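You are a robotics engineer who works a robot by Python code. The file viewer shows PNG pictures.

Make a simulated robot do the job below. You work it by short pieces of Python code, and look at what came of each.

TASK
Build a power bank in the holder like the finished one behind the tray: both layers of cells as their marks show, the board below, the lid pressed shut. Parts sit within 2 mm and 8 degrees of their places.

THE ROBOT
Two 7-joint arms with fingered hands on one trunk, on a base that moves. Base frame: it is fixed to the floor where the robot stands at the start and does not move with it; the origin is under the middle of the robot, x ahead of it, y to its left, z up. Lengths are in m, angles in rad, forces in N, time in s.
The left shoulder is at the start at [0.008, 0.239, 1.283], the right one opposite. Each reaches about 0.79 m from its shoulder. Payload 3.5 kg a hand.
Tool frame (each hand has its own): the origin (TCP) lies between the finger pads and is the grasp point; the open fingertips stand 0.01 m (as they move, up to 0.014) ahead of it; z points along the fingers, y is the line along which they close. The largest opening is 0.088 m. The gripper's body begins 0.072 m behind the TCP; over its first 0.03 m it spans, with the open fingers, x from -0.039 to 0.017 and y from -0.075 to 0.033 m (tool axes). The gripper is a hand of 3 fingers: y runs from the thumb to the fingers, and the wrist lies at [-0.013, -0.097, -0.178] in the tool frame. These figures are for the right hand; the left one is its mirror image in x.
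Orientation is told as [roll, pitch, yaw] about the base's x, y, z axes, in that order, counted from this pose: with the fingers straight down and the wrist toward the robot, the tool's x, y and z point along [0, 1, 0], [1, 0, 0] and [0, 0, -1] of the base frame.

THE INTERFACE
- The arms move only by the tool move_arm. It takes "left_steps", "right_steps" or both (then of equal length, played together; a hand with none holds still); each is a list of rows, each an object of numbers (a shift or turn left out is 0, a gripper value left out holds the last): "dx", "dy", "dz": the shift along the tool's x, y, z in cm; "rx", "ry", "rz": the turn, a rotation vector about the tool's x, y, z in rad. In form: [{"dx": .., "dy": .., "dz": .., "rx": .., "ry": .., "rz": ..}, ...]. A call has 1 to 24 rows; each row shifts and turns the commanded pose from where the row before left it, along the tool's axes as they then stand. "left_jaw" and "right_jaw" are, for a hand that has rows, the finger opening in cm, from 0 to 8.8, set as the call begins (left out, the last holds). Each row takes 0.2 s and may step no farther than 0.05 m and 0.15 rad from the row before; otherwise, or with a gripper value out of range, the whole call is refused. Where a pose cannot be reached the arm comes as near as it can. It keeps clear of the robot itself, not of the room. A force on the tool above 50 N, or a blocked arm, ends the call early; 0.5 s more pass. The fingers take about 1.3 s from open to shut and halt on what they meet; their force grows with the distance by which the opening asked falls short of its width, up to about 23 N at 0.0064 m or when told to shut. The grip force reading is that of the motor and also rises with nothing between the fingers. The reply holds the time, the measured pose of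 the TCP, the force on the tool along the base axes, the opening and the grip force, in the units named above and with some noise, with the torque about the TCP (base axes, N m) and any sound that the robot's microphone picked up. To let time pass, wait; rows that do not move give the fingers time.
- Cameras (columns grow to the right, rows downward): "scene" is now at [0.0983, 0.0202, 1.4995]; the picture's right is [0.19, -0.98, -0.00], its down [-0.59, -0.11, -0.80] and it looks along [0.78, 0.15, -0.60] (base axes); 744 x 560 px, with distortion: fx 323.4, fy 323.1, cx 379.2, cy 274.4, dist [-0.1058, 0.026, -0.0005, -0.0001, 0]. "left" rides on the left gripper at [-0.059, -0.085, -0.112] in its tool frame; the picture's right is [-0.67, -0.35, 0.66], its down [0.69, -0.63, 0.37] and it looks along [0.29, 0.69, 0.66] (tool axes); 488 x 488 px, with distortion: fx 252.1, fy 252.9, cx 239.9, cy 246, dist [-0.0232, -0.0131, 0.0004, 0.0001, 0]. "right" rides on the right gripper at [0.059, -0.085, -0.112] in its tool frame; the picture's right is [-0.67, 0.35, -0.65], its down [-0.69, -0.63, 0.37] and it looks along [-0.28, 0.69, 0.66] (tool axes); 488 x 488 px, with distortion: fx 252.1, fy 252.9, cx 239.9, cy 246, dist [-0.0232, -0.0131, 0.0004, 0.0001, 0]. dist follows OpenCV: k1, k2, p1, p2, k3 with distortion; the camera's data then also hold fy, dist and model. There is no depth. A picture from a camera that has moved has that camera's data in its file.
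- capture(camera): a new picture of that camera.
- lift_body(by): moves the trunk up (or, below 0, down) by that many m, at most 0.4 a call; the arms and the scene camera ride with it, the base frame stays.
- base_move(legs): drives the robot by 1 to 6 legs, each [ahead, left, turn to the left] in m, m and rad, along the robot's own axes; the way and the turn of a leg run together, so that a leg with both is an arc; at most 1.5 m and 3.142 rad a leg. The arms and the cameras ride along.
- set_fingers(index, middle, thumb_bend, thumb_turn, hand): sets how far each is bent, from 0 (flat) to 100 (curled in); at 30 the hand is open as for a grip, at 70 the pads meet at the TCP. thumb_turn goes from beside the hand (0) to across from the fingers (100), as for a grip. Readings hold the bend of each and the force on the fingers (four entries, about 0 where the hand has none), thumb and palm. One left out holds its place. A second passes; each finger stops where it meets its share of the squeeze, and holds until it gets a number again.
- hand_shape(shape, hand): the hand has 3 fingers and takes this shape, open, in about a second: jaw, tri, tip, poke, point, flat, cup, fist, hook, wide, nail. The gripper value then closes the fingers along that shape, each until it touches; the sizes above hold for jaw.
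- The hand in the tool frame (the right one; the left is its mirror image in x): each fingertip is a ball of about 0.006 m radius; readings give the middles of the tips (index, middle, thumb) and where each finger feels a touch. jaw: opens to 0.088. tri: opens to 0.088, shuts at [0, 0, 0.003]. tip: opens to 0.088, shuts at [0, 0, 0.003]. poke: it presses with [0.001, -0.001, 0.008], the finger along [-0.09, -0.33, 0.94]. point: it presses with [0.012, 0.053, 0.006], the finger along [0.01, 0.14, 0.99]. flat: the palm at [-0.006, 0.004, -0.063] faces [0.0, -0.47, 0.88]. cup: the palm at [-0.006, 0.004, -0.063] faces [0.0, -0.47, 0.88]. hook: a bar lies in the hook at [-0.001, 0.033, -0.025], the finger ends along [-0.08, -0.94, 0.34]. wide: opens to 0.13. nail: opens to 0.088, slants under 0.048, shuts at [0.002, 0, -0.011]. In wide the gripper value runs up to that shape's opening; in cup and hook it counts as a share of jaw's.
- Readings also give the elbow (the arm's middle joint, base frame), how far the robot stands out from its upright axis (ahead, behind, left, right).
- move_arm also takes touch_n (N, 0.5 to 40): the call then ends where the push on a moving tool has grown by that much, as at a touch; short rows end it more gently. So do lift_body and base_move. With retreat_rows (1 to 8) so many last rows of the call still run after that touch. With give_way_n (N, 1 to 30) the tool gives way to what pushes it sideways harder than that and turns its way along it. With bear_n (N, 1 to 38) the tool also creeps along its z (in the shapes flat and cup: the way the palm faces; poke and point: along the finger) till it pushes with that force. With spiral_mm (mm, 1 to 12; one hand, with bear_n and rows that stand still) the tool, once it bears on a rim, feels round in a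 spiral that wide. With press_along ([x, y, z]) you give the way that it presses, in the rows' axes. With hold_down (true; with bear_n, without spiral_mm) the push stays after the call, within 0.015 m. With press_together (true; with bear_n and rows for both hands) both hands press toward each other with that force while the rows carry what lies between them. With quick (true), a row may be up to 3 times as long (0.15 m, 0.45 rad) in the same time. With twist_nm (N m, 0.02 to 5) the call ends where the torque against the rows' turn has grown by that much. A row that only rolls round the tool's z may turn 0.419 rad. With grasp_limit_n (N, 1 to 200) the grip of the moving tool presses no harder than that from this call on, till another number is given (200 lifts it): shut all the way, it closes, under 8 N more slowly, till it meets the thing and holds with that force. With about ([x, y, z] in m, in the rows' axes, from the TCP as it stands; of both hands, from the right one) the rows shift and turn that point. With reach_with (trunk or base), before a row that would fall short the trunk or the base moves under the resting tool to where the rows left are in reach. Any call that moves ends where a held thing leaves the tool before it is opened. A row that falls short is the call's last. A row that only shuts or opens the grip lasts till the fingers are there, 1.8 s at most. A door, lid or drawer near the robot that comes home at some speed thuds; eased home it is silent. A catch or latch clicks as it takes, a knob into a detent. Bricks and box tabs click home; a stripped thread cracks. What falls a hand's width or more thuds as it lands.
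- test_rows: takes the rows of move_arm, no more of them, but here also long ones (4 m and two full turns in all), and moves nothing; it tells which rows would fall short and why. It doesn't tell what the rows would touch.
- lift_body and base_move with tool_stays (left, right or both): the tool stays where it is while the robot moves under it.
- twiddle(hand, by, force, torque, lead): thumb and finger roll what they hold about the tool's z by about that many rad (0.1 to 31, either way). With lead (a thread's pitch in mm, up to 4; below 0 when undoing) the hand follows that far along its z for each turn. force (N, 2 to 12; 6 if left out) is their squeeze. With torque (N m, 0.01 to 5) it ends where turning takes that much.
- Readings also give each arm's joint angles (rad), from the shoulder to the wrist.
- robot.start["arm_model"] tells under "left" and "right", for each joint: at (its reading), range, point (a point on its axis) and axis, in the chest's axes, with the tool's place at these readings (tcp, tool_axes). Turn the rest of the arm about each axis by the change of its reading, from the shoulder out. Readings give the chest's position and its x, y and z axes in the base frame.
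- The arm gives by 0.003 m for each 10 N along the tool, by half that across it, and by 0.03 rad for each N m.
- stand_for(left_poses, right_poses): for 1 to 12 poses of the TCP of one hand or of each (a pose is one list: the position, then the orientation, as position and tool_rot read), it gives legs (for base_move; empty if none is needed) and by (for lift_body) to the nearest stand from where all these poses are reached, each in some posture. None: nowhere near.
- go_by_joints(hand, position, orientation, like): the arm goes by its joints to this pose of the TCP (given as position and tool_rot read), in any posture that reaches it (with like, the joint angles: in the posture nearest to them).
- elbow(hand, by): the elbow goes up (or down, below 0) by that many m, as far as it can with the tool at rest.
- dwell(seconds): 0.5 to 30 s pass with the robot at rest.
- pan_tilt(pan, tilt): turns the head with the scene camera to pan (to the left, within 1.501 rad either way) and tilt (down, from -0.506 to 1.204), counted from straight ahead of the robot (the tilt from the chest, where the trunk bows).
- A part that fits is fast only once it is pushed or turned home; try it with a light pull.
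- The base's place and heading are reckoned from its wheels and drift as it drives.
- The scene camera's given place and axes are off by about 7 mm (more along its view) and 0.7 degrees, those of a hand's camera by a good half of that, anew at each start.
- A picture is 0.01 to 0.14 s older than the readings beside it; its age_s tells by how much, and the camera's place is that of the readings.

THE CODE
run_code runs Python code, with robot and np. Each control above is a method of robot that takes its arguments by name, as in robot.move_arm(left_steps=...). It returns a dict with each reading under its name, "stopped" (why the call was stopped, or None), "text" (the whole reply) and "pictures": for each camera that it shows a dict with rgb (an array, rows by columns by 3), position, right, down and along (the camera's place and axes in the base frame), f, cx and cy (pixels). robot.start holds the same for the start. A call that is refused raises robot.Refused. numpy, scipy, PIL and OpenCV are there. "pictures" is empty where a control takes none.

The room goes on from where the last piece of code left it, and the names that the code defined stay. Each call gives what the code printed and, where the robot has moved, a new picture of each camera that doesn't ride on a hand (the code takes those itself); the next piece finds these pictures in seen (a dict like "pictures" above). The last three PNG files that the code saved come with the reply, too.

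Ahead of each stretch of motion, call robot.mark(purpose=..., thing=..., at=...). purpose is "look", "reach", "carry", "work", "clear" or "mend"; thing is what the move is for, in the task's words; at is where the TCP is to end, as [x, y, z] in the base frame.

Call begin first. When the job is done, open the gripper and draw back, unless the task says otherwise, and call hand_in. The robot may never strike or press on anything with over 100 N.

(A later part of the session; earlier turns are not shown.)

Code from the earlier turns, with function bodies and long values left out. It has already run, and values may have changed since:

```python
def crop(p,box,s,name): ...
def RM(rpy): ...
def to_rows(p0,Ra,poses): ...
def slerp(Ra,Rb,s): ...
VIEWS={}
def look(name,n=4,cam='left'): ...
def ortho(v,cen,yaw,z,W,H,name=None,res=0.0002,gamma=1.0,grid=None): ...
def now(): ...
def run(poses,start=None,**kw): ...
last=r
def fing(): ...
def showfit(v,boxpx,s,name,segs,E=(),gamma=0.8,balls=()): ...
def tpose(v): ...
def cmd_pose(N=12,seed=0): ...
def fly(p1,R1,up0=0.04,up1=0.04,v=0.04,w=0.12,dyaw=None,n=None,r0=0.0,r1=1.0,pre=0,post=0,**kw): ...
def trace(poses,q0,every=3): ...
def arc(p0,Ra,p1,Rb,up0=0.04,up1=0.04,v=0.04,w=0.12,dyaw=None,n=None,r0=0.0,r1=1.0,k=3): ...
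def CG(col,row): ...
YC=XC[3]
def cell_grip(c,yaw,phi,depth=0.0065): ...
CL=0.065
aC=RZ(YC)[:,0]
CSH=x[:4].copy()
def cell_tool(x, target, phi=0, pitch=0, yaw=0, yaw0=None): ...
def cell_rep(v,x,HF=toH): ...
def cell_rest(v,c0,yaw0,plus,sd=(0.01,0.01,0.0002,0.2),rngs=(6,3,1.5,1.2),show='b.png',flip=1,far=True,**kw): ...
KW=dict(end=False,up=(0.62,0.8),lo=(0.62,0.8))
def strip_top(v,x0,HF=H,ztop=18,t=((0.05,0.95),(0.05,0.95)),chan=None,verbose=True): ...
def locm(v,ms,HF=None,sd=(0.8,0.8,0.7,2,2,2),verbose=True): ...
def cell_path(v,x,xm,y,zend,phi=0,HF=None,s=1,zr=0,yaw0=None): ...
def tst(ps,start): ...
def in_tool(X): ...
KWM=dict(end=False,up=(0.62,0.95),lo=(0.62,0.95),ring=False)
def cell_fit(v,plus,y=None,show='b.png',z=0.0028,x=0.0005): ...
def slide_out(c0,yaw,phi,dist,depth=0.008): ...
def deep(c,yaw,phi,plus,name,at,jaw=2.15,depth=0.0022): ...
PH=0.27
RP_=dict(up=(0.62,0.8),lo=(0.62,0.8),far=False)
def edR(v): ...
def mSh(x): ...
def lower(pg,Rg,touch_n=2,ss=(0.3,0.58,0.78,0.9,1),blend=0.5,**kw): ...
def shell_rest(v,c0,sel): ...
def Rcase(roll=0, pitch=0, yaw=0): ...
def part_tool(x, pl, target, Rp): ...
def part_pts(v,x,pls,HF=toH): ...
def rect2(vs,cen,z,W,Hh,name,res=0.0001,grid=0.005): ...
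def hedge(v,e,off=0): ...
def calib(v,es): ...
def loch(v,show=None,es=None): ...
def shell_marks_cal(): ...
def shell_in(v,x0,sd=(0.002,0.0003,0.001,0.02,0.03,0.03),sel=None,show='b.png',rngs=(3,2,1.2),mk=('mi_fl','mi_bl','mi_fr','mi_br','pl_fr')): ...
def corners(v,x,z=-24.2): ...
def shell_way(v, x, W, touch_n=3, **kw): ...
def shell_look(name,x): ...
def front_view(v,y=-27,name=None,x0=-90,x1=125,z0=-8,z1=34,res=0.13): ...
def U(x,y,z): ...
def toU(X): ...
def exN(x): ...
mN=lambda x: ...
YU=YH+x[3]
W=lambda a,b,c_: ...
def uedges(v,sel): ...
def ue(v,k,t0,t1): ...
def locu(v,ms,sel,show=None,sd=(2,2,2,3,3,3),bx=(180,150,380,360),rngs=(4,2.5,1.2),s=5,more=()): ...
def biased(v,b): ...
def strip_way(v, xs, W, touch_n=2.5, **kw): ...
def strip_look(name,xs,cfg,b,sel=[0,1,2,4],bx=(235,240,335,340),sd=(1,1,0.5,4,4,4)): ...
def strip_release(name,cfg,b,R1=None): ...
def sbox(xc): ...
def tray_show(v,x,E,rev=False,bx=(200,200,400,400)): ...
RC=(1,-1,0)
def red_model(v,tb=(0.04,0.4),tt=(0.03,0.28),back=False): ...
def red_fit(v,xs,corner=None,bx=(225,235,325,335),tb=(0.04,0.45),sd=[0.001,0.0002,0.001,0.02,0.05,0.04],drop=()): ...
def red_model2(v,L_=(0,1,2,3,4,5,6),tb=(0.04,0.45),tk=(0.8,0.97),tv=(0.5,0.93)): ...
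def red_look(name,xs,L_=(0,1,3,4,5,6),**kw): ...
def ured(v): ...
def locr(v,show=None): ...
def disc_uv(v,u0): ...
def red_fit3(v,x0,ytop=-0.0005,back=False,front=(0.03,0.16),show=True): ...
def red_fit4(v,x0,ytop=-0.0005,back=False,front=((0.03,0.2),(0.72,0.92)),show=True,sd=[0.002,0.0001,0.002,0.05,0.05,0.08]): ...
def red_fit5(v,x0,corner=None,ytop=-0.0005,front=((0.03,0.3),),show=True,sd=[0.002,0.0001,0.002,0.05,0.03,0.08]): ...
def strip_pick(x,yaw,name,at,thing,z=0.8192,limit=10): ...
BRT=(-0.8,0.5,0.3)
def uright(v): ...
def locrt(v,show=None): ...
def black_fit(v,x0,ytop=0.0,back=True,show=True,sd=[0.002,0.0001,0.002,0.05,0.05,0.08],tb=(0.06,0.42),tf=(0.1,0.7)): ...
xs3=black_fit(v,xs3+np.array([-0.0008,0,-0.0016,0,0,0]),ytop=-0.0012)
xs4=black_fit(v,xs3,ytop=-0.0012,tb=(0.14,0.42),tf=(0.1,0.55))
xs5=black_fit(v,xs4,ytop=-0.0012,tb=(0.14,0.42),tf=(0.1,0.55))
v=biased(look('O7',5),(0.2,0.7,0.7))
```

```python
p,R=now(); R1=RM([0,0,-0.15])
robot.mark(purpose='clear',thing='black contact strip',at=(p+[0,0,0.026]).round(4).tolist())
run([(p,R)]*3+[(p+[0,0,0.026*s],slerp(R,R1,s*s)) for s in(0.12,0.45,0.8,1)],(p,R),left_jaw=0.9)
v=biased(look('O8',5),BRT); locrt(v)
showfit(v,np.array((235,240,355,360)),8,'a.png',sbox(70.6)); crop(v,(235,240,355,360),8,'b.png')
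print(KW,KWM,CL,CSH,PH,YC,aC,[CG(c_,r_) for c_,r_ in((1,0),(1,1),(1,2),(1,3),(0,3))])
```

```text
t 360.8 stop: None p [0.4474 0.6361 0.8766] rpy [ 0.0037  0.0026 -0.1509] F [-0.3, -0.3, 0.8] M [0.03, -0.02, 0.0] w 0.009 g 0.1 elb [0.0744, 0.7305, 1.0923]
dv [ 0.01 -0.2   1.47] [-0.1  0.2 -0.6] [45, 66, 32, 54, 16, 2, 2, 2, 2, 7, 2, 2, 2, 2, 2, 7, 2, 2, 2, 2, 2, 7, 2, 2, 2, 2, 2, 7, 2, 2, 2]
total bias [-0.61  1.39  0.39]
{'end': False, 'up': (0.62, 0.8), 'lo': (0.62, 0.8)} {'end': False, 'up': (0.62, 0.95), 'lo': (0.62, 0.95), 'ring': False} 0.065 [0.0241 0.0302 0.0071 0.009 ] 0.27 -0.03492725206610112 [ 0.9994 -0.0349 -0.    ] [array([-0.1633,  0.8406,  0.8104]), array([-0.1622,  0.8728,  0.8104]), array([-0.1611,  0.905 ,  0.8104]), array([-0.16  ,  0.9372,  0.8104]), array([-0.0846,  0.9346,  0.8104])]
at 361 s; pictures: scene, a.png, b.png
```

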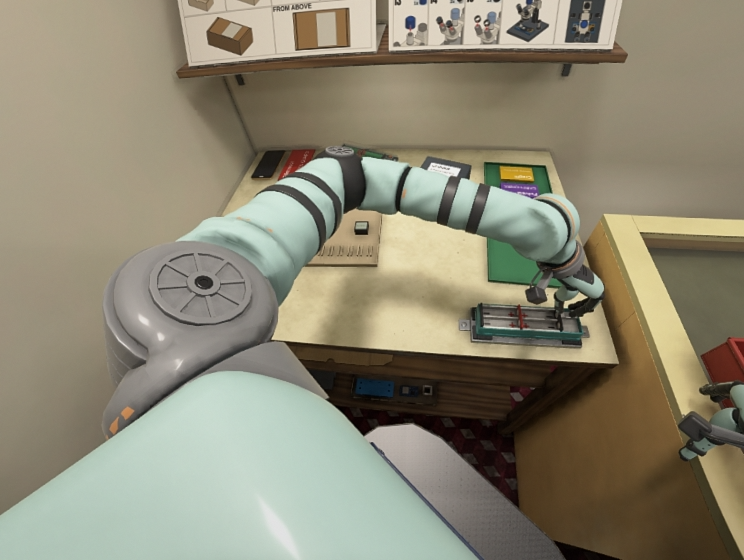

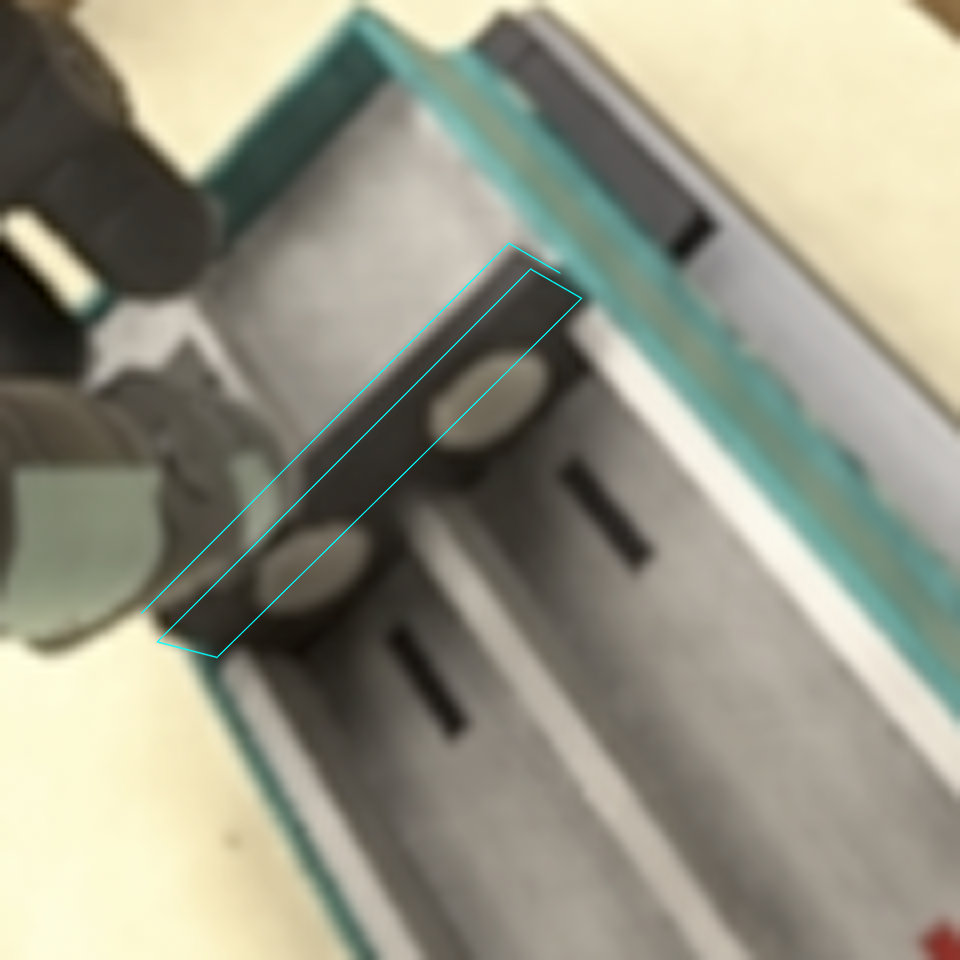

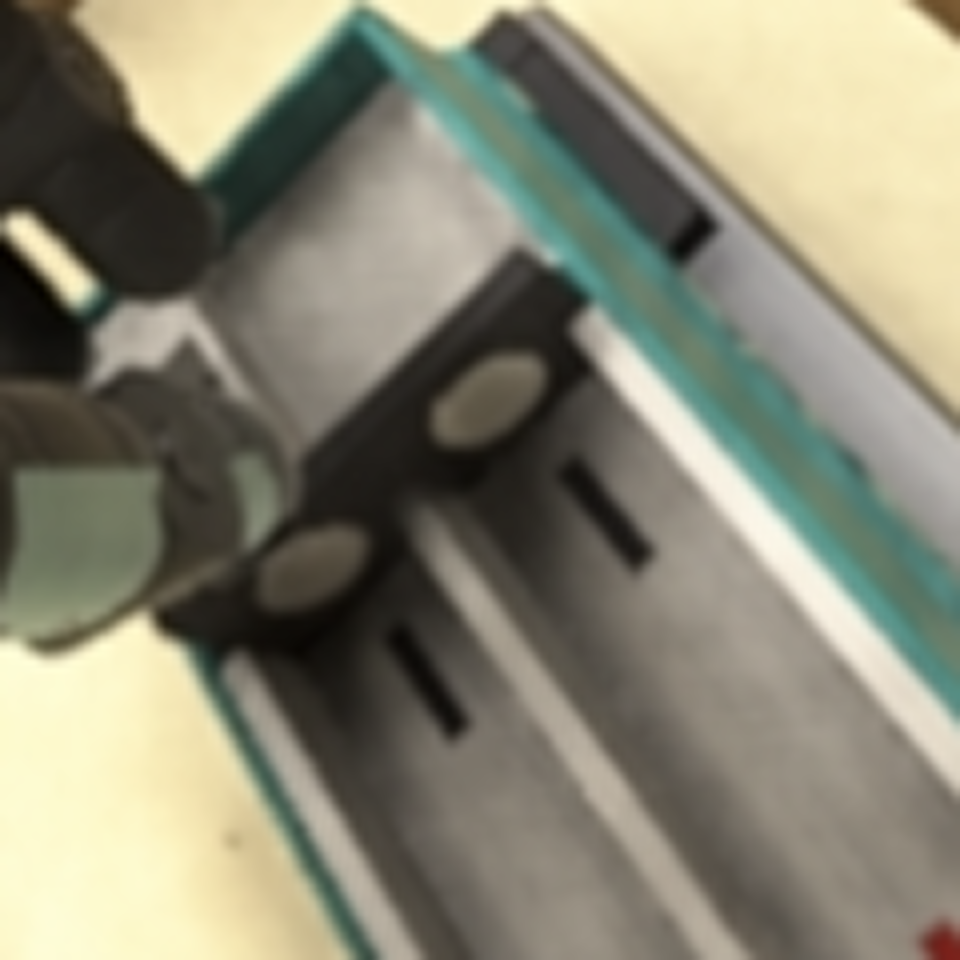

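```python
YM=-np.pi/2+YC; YP=np.pi/2+YC
c0=CG(1,1); p1,R1=cell_grip(c0,YM,0,depth=0.0225)
p,R,_=cmd_pose(); ps=arc(p,R,p1,R1,0.02,0.06); print(len(ps),tst(ps,(p,R))); q=trace(ps,np.array(last['left_joint angles']),every=3); print(np.array([q_[0] for q_ in ps]).round(3)[-6:])
```

```text
20 (np.float64(0.086), np.float64(3.92), 'every row is in reach')
0 [ 1.12  0.85 -1.16  1.79  1.39 -0.99  0.46] 0.0 0.0 elb [0.07 0.73 1.09] wr [0.34 0.67 1.06]
3 [ 1.01  1.1  -1.09  1.9   1.7  -0.93 -0.02] 0.0 0.0 elb [-0.01  0.74  1.11] wr [0.27 0.72 1.07]
6 [ 0.78  1.36 -0.93  1.9   2.19 -1.05 -0.69] 0.0 0.0 elb [-0.1   0.72  1.14] wr [0.18 0.78 1.07]
9 [ 0.59  1.54 -0.83  1.76  2.57 -1.32 -1.23] 0.0 0.0 elb [-0.14  0.7   1.17] wr [0.09 0.84 1.06]
12 [ 0.49  1.62 -0.83  1.52  2.79 -1.67 -1.62] 0.0 0.0 elb [-0.16  0.69  1.18] wr [-0.    0.89  1.06]
15 [ 0.38  1.54 -0.71  1.15  2.81 -2.09 -1.89] 0.0 0.0 elb [-0.16  0.69  1.16] wr [-0.09  0.94  1.04]
18 [ 0.48  1.38 -0.74  0.7   2.68 -2.34 -2.22] 0.0 0.0 elb [-0.14  0.7   1.12] wr [-0.14  0.97  1.02]
19 [ 0.5   1.35 -0.74  0.64  2.63 -2.34 -2.27] 0.0 0.0 elb [-0.13  0.7   1.11] wr [-0.15  0.97  1.01]
[[-0.045  0.827  0.871]
 [-0.081  0.841  0.866]
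 [-0.117  0.855  0.859]
 [-0.143  0.865  0.851]
 [-0.159  0.871  0.841]
 [-0.163  0.873  0.833]]
at 361 s; pictures: scene
```

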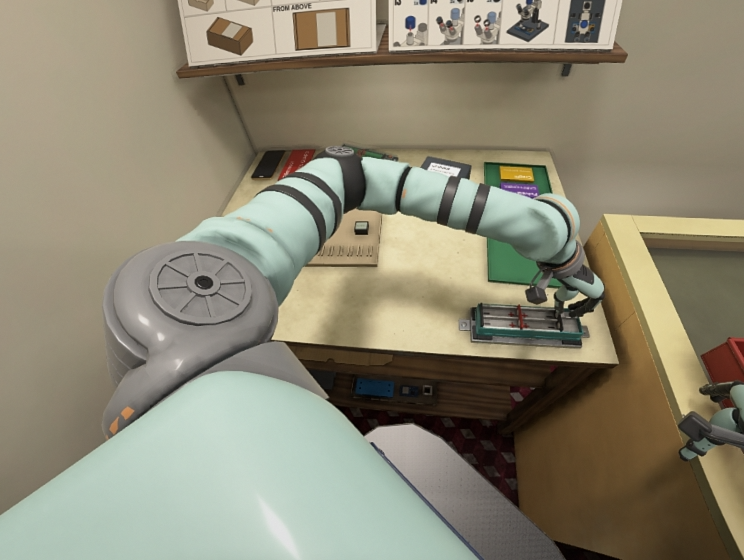

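```python
for row in(2,3):
    for phi in(0,-0.1,-0.2):
        for d in(0.0225,0.003):
            pg,Rg=cell_grip(CG(1,row),YM,phi,depth=d)
            rows=to_rows(p,R,[(pg,Rg)]); t=robot.test_rows(left_steps=rows)['text'].split('left fingertips')[0].strip()[:260]; print(row,phi,d,t)
```

```text
2 0 0.0225 left hand would fall short: row 1 (row 1: the arm is stretched; short by 0.015 m and 0.035 rad; the last pose is in reach with the trunk moved by -0.15 m; with reach_with the robot looks for a place from which the rows are in reach)
2 0 0.003 left hand would fall short: row 1 (row 1: the arm is stretched; short by 0.024 m and 0.052 rad; the last pose is in reach with the trunk moved by -0.15 m; with reach_with the robot looks for a place from which the rows are in reach)
2 -0.1 0.0225 every row is in reach
2 -0.1 0.003 every row is in reach
2 -0.2 0.0225 every row is in reach
2 -0.2 0.003 every row is in reach
3 0 0.0225 left hand would fall short: row 1 (row 1: the arm is stretched; short by 0.07 m and 0.157 rad; the last pose is in reach with the trunk moved by -0.1 m; with reach_with the robot looks for a place from which the rows are in reach)
3 0 0.003 left hand would fall short: row 1 (row 1: the arm is stretched; short by 0.079 m and 0.175 rad; the last pose is in reach with the trunk moved by -0.15 m; with reach_with the robot looks for a place from which the rows are in reach)
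3 -0.1 0.0225 left hand would fall short: row 1 (row 1: the arm is stretched; short by 0.031 m and 0.07 rad; the last pose is in reach with the trunk moved by -0.05 m; with reach_with the robot looks for a place from which the rows are in reach)
3 -0.1 0.003 left hand would fall short: row 1 (row 1: the arm is stretched; short by 0.043 m and 0.087 rad; the last pose is in reach with the trunk moved by -0.1 m; with reach_with the robot looks for a place from which the rows are in reach)
3 -0.2 0.0225 every row is in reach
3 -0.2 0.003 left hand would fall short: row 1 (row 1: the arm is stretched; short by 0.008 m and 0.017 rad; the last pose is in reach with the trunk moved by -0.15 m; with reach_with the robot looks for a place from which the rows are in reach)
at 361 s; pictures: scene
```

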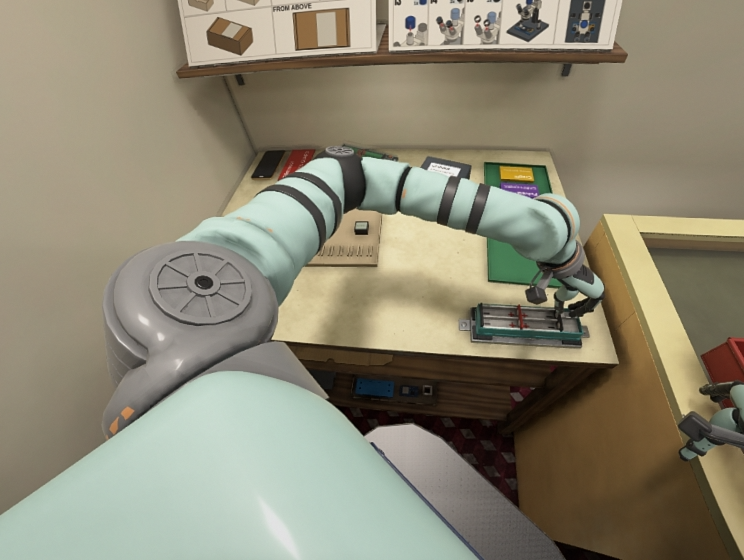

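```python
c0=CG(0,3); p1,R1=cell_grip(c0,YP,0,depth=0.0225)
p,R,_=cmd_pose(); ps=arc(p,R,p1,R1,0.02,0.06); print(len(ps),tst(ps,(p,R))); q=trace(ps,np.array(last['left_joint angles']),every=3)
ortho(VIEWS['M1'],(-0.09,0.94),YC,0.803,0.24,0.16,'a.png',res=0.00025,grid=0.02); ortho(VIEWS['J1'],(-0.09,0.94),YC,0.803,0.24,0.16,'b.png',res=0.00025,grid=0.02);
```

```text
19 (np.float64(0.105), np.float64(3.88), 'every row is in reach')
0 [ 1.11  0.85 -1.16  1.8   1.35 -1.    0.54] 0.0 0.0 elb [0.07 0.73 1.09] wr [0.34 0.66 1.06]
3 [ 0.98  1.09 -1.09  2.02  1.22 -1.01  0.8 ] 0.0 0.0 elb [-0.01  0.74  1.11] wr [0.27 0.68 1.07]
6 [ 0.78  1.41 -1.    2.16  1.08 -0.93  1.05] 0.0 0.0 elb [-0.11  0.72  1.15] wr [0.17 0.71 1.07]
9 [ 0.57  1.69 -0.96  2.17  0.92 -0.73  1.29] 0.0 0.0 elb [-0.16  0.69  1.2 ] wr [0.08 0.74 1.06]
12 [ 0.42  1.87 -0.99  2.04  0.75 -0.54  1.56] 0.0 0.0 elb [-0.18  0.66  1.25] wr [0.   0.78 1.05]
15 [ 0.34  1.89 -1.06  1.8   0.74 -0.42  1.72] 0.0 0.0 elb [-0.18  0.66  1.25] wr [-0.07  0.82  1.04]
18 [ 0.32  1.8  -1.08  1.63  0.77 -0.41  1.76] 0.0 0.0 elb [-0.19  0.67  1.22] wr [-0.1   0.84  1.01]
at 361 s; pictures: scene, a.png, b.png
```

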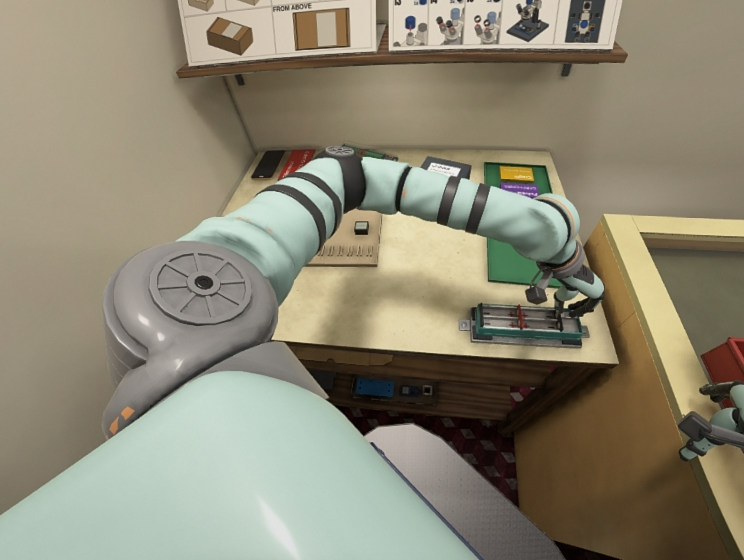

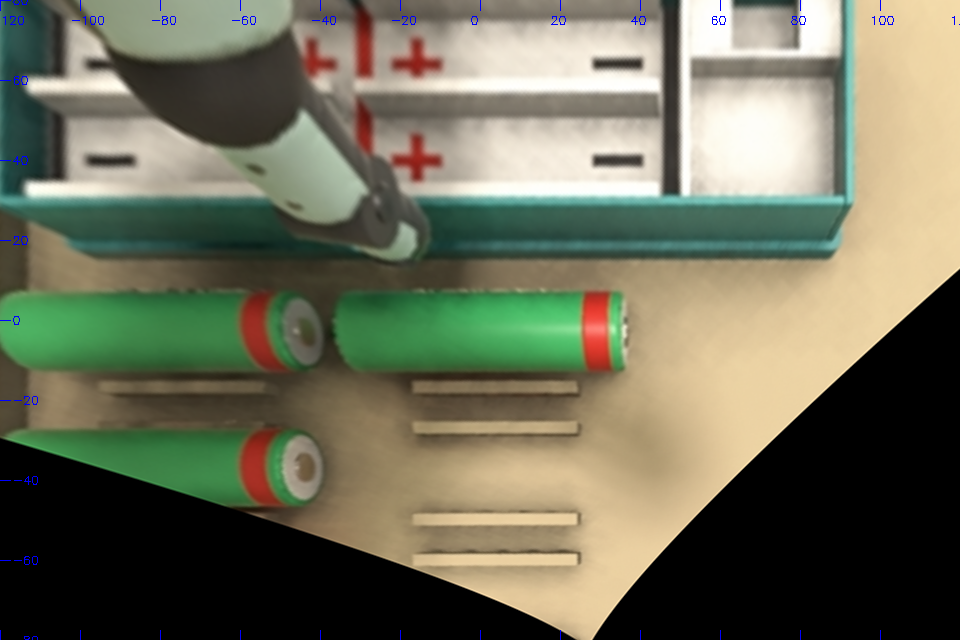

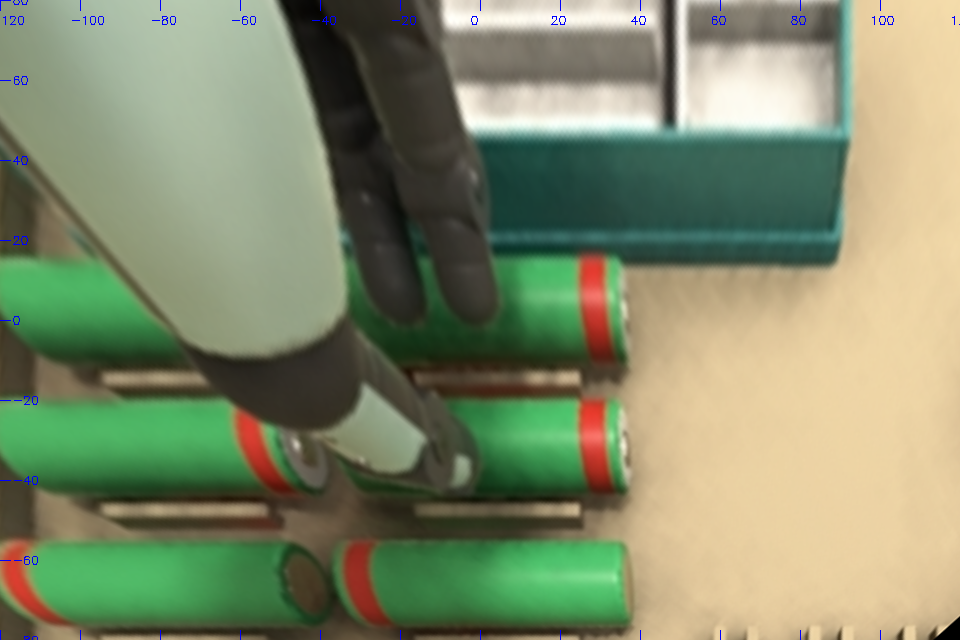

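```python
robot.mark(purpose='reach',thing='cell',at=np.round(cell_grip(c0,YP,0,depth=0.008)[0],4).tolist())
run(ps,(p,R),left_jaw=2.3)
v=look('P1',4); xc=cell_rest(v,c0,YC,1,**RP_); print((xc[:3]-c0)*1000)
```

```text
t 365.0 stop: None p [-0.0858  0.9357  0.8313] rpy [0.0014 0.0037 1.5356] F [0.2, -0.1, -1.2] M [0.02, 0.01, -0.01] w 0.0226 g 0.0 elb [-0.1901, 0.6598, 1.2259]
cell [-0.0862  0.9358  0.8102 -0.0357] 72
[-1.5932  1.1902 -0.1423]
at 365 s; pictures: scene, b.png
```

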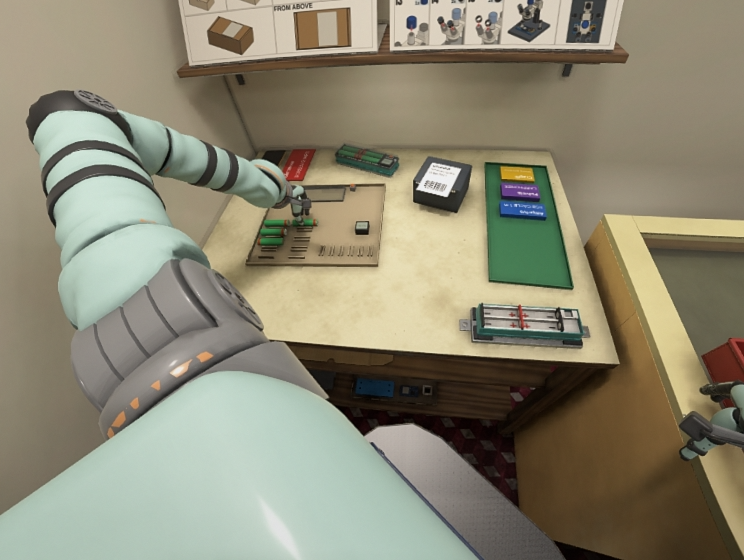

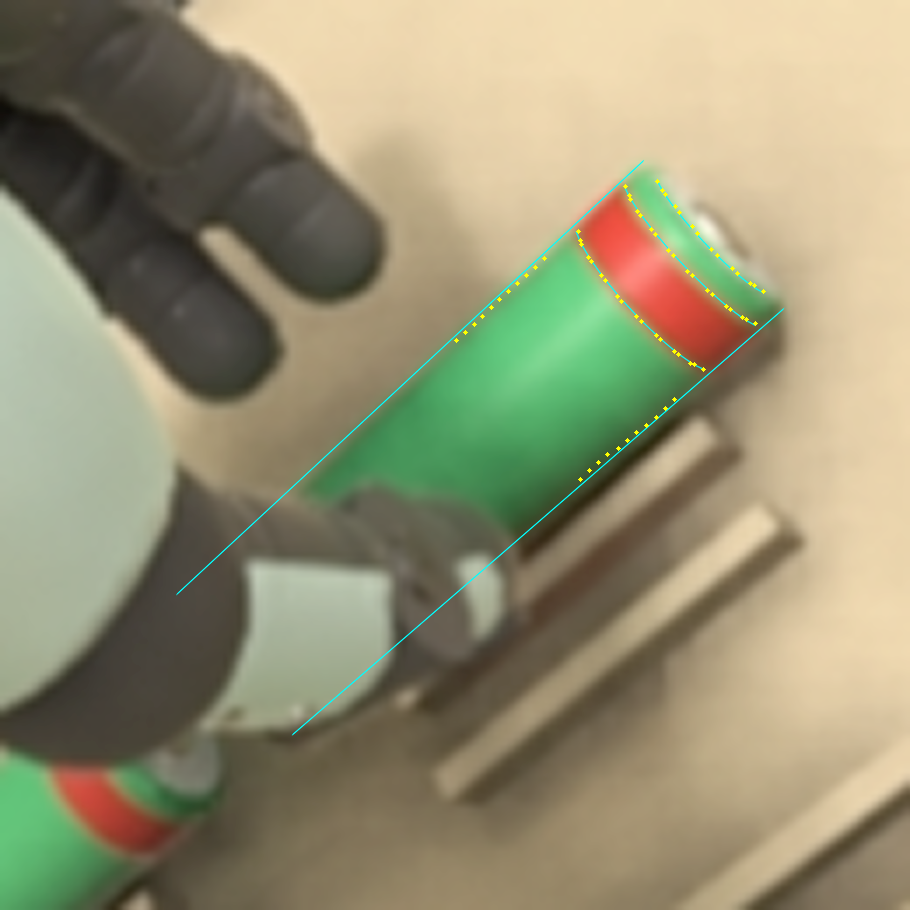

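```python
slide_out(xc[:3],YP,0,0.036)
v=look('P2',4); xc2=cell_rest(v,xc[:3]+aC*0.036,YC,1,**RP_); print(in_tool(xc2[:3]))
```

```text
t 366.1 stop: None p [-0.0857  0.9374  0.8183] rpy [0.0006 0.0016 1.5362] F [-0.3, -0.8, 0.2] M [0.04, 0.01, 0.02] w 0.0226 g 0.1 elb [-0.1927, 0.667, 1.2138]
tips [[-0.0052, 0.0171, 0.0027], [0.0096, 0.0172, 0.0029], [0.0002, -0.0178, 0.002]] ff [0.0, 0.0, 0.1, 0.0, 0.1, 0.0] q [0.246, 1.775, -1.009, 1.62, 0.745, -0.431, 1.77]
[ 0.47 -1.65  8.1 ]
t 367.4 stop: None p [-0.0862  0.9358  0.8189] rpy [0.0015 0.003  1.5355] F [0.9, -0.3, 0.6] M [0.04, 0.01, 0.01] w 0.012 g 5.7 elb [-0.1927, 0.667, 1.2138]
   > left_mean force: [0.19, 0.25, 0.6]
   > left_touch: [[-0.0046, 0.008, 0.0056], [0.0093, 0.0079, 0.0046], [0.0004, -0.0095, 0.0039]]
tips [[-0.0051, 0.0105, 0.0042], [0.0103, 0.0114, 0.0036], [-0.001, -0.0139, 0.0019]] ff [4.3, 1.9, 0.0, 0.0, 5.7, 0.0] q [0.246, 1.777, -1.009, 1.62, 0.747, -0.431, 1.77]
t 368.6 stop: None p [-0.0501  0.9368  0.8193] rpy [0.0034 0.0037 1.5366] F [-1.1, -1.2, 0.8] M [0.0, -0.01, 0.0] w 0.0116 g 5.5 elb [-0.1831, 0.6738, 1.2033]
   > left_touch: [[-0.0048, 0.0067, 0.0053], [0.0097, 0.0064, 0.0046], [0.0008, -0.0101, 0.0039]]
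tips [[-0.0051, 0.0105, 0.0042], [0.0102, 0.0111, 0.0025], [-0.0004, -0.014, 0.0018]] ff [3.7, 1.3, 0.0, 0.0, 5.7, 0.0] q [0.311, 1.733, -0.986, 1.663, 0.812, -0.571, 1.763]
cell [-0.0503  0.9358  0.8101 -0.0278] 74
[ 0.08 -0.96  9.18]
at 369 s; pictures: scene, b.png
```

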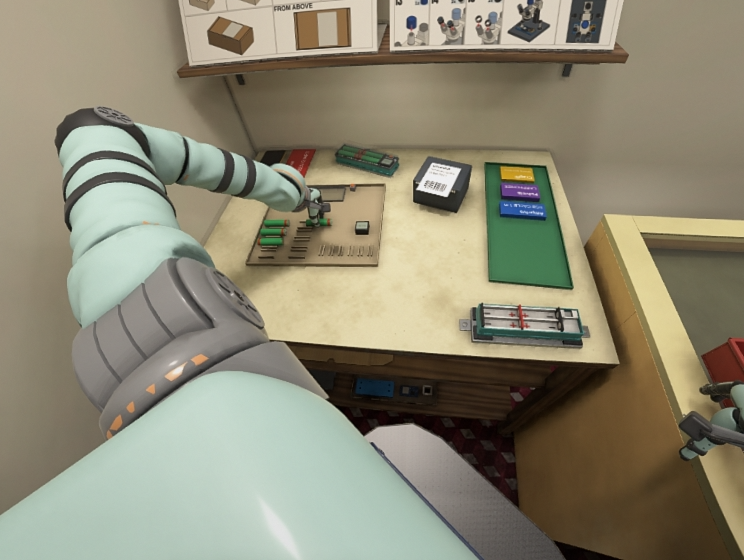

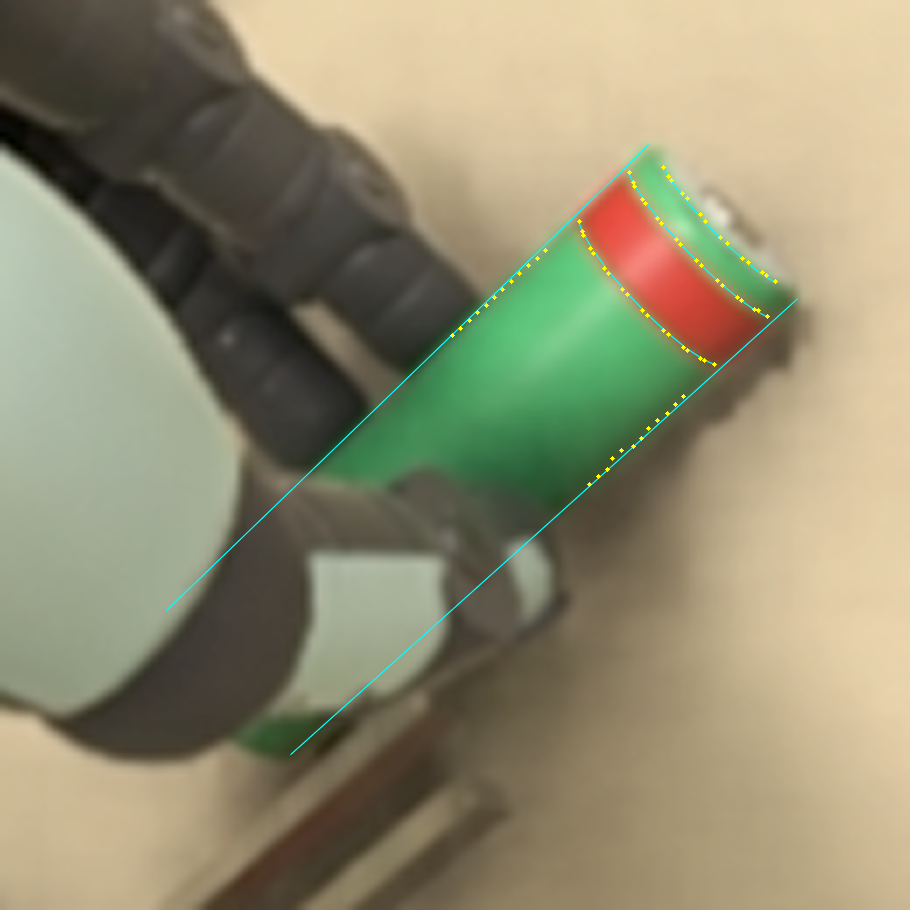

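```python
xi=deep(xc2[:3],YP,0,1,'P3',U(-35.9,11.1,17),depth=0.0025)
```

```text
t 370.7 stop: None p [-0.0479  0.9334  0.8126] rpy [-0.0087 -0.0037  1.5351] F [0.3, -0.2, -0.7] M [0.01, 0.03, 0.02] w 0.0212 g 0.1 elb [-0.1823, 0.674, 1.2011]
tips [[-0.0048, 0.0157, 0.0031], [0.0103, 0.0153, 0.0029], [0.0, -0.0167, 0.0022]] ff [0.0, 0.0, 0.0, 0.0, 0.0, 0.0] q [0.353, 1.726, -1.054, 1.667, 0.735, -0.557, 1.841]
[2.48 2.34 2.39]
t 371.7 stop: None p [-0.048   0.9332  0.8125] rpy [-0.0088 -0.0036  1.5353] F [-0.6, 0.2, 0.3] M [-0.02, 0.02, 0.01] w 0.0139 g 6.5 elb [-0.1823, 0.674, 1.2011]
   > left_mean force: [0.3, 0.19, 0.24]
   > left_touch: [[-0.0057, 0.0097, 0.0029], [0.0095, 0.009, 0.0034], [-0.0002, -0.0095, 0.0033]]
tips [[-0.0049, 0.0137, 0.0029], [0.0094, 0.0134, 0.003], [-0.0001, -0.0132, 0.0018]] ff [3.0, 2.3, 0.0, 0.0, 5.3, 0.0] q [0.353, 1.726, -1.054, 1.667, 0.735, -0.557, 1.84]
t 372.5 stop: None p [-0.0484  0.9335  0.8236] rpy [-0.0068 -0.0043  1.5356] F [0.7, -0.9, -1.1] M [0.02, 0.0, 0.03] w 0.0137 g 5.4 elb [-0.1829, 0.6697, 1.2106]
   > left_touch: [[-0.0058, 0.0094, 0.0034], [0.0096, 0.0092, 0.0036], [-0.0006, -0.0089, 0.0022]]
tips [[-0.0049, 0.0137, 0.0029], [0.0094, 0.0134, 0.003], [-0.0001, -0.0132, 0.0018]] ff [2.8, 2.5, 0.0, 0.1, 5.2, 0.0] q [0.36, 1.759, -1.052, 1.691, 0.77, -0.559, 1.824]
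cell in tool [0.35 0.24 2.18] [-0.003 -0.008] 74
at 372 s; pictures: scene, b.png
```

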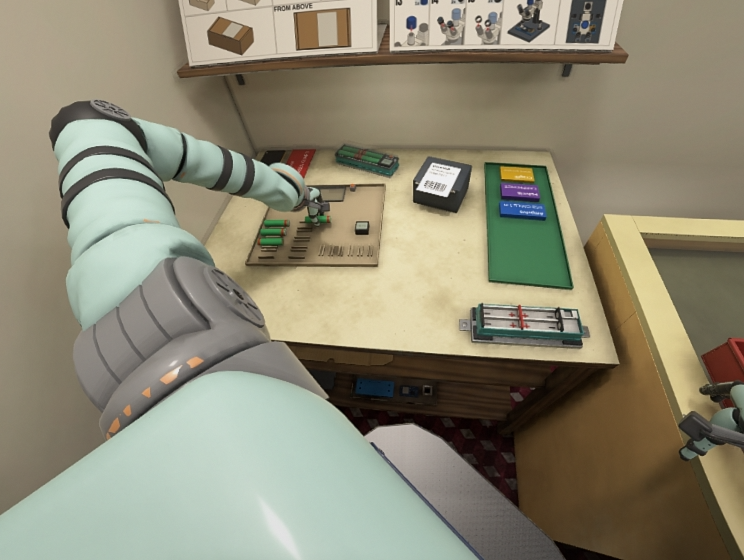

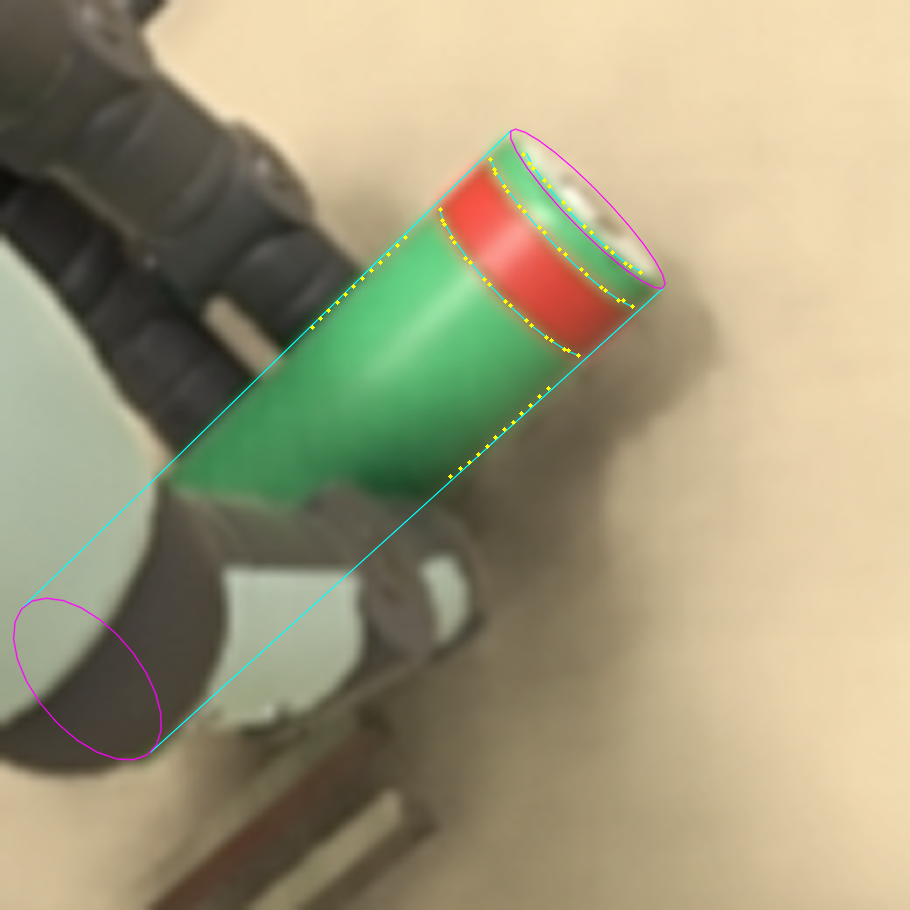

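```python
pt,Rt=cell_tool(xi,U(-35.0,11.1,31.5),0,0.055)
p,R,_=cmd_pose(); ps=arc(p,R,pt+[0,0,0.006],Rt,0.06,0.05,v=0.036); print(len(ps),tst(ps,(p,R))); q=trace(ps,np.array(last['left_joint angles']),every=4)
assert 'every row' in tst(ps,(p,R))[2]
fly(pt,Rt,up0=0.06,up1=0.05,v=0.036,post=0.006); fing()
v=look('P4',5); crop(v,(180,170,420,420),4,'a.png')
```

```text
17 (np.float64(0.004), np.float64(3.56), 'every row is in reach')
0 [ 0.37  1.77 -1.05  1.7   0.79 -0.56  1.81] 0.0 0.0 elb [-0.18  0.67  1.22] wr [-0.06  0.83  1.01]
4 [ 0.45  1.8  -0.97  2.05  0.88 -0.96  2.04] 0.0 0.0 elb [-0.18  0.67  1.23] wr [0.02 0.77 1.05]
8 [ 0.66  1.52 -0.95  2.29  1.1  -1.63  2.35] 0.0 0.0 elb [-0.14  0.71  1.16] wr [0.14 0.69 1.07]
12 [ 0.94  1.05 -1.1   2.26  1.39 -2.24  2.8 ] 0.0 0.0 elb [-0.01  0.73  1.09] wr [0.25 0.61 1.07]
16 [ 0.84  0.67 -0.99  2.09  1.42 -2.6   2.93] 0.0 0.0 elb [0.06 0.69 1.01] wr [0.31 0.56 1.05]
t 377.3 stop: None p [0.3405 0.6575 0.864 ] rpy [-0.051   0.0121  1.4902] F [0.1, 0.8, 0.2] M [0.01, 0.0, 0.0] w 0.0141 g 5.4 elb [0.0678, 0.7157, 1.0526]
   > left_touch: [[-0.0052, 0.0091, 0.0034], [0.0095, 0.0093, 0.0031], [0.0015, -0.0094, 0.0036]]
tips [[-0.0057, 0.0131, 0.003], [0.0094, 0.0134, 0.003], [0.001, -0.0126, 0.003]] ff [2.7, 2.6, 0.1, 0.1, 5.5, 0.1] q [1.018, 0.761, -1.197, 2.096, 1.433, -2.405, 2.985]
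at 377 s; pictures: scene, a.png
```

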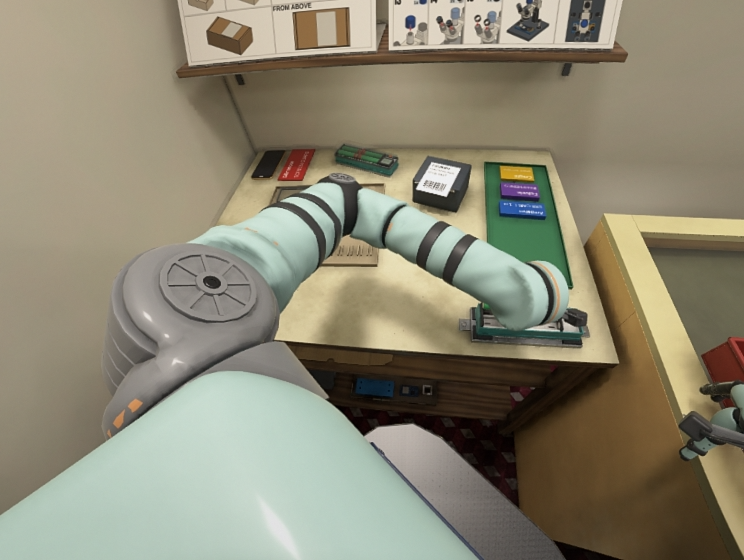

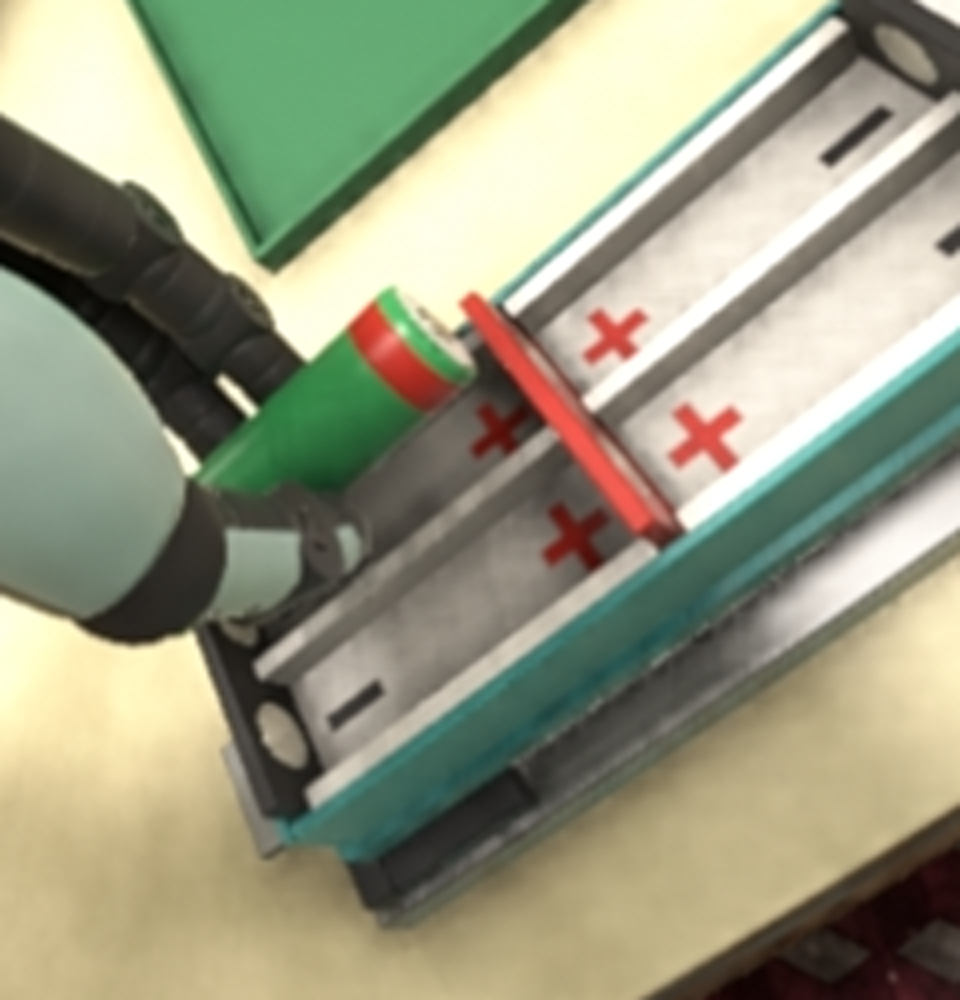

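```python
locm(v,['mi_fl','pl_fr','pl_br','mi_br'],U,sd=(1.2,1.2,1.0,2,2,2)); xi=cell_fit(v,1,y=0.0001,z=xi[2],x=xi[0]); cell_rep(v,xi,toU)
strip_top(v,0,U,ztop=17.6,chan=RC); strip_top(v,-70.6,U,ztop=17.6,t=((0.05,0.6),(0.05,0.6)))
ortho(v,U(-35,0,0)[:2],YU,U(0,0,17.6)[2],0.1,0.06,'a.png',res=0.0001,gamma=0.7,grid=0.005);
```

```text
dv [-1.33  1.67  0.87] [-0.1  0.4 -0.2] [[-0.2, -0.0], [0.0, -0.0], [0.4, 0.1], [-0.1, -0.0]]
cell in tool [1.64 0.13 2.56] [-0.014 -0.007] 74
left end [-70.57  13.47  28.33] right end [-5.68 12.77 32.06]
strip top x [-0.88  0.04  1.8 ] [43, 43]
strip top x [-70.29   0.09   1.57] [26, 26]
at 377 s; pictures: b.png, a.png
```

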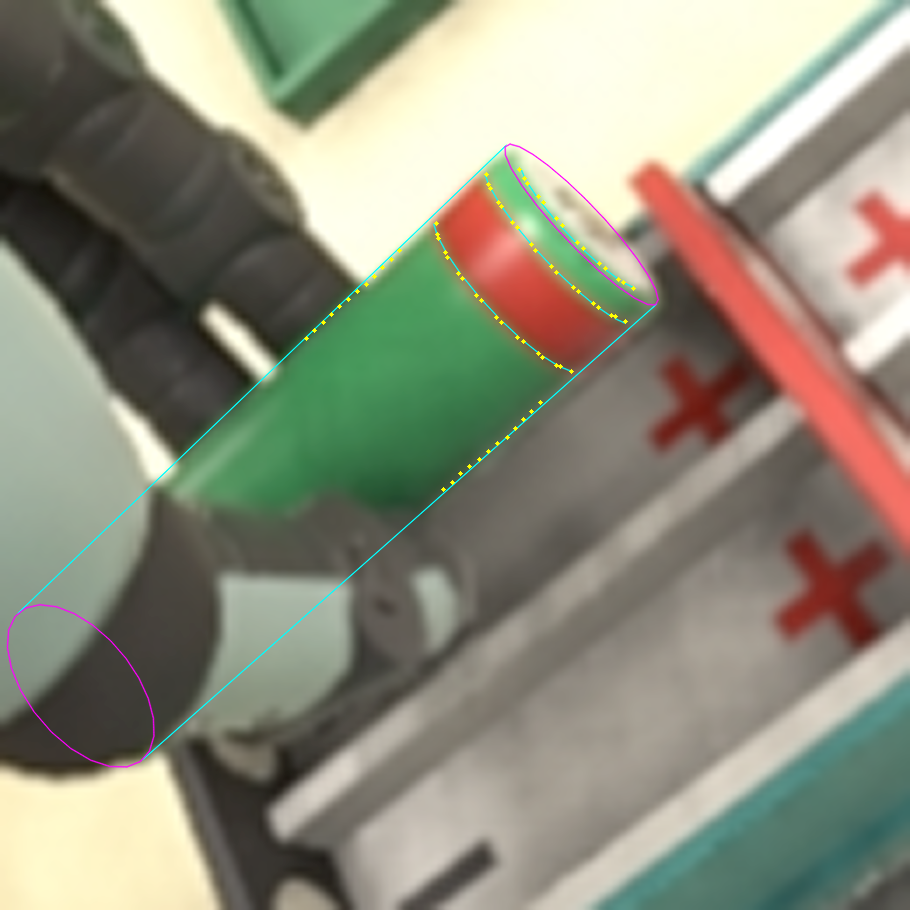

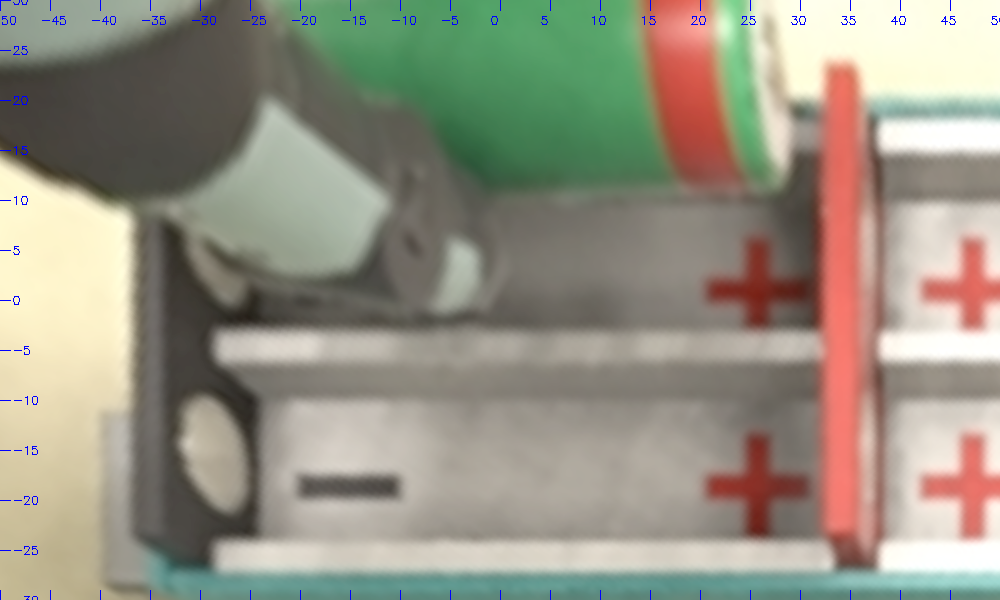

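```python
ps=cell_path(v,xi,-36.1,11.1,17,0,U)
ps=[cell_tool(xi,U(-35.2,11.3,29.8),0,0.06)]+ps
run(ps,tpose(v),touch_n=2.5); fing()
v=look('P5',5); locm(v,['mi_fl','pl_fr','pl_br','mi_br'],U,sd=(1.2,1.2,1.0,2,2,2)); xi2=cell_fit(v,1,y=0.0001,z=xi[2],x=xi[0]); cell_rep(v,xi2,toU)
```

```text
t 379.3 stop: None p [0.3408 0.6562 0.8512] rpy [ 0.0093 -0.0092  1.5054] F [0.4, 0.0, -0.6] M [-0.02, -0.01, -0.04] w 0.014 g 6.5 elb [0.0745, 0.6994, 1.0288]
   > left_touch: [[-0.0051, 0.0091, 0.0033], [0.0091, 0.0092, 0.0036], [0.0006, -0.0096, 0.0026]]
tips [[-0.0057, 0.0131, 0.003], [0.0094, 0.0134, 0.003], [0.001, -0.0126, 0.003]] ff [2.7, 2.5, 0.1, 0.1, 5.2, 0.1] q [0.944, 0.674, -1.138, 2.032, 1.471, -2.567, 3.016]
dv [-0.24  0.87  0.76] [-0.1 -0.2 -0.7] [[-0.1, -0.1], [-0.1, 0.1], [0.4, 0.3], [-0.0, -0.3]]
cell in tool [1.17 0.12 2.39] [-0.012 -0.01 ] 74
left end [-68.86  10.98  17.52] right end [-3.86 11.29 17.56]
at 379 s; pictures: scene, b.png
```

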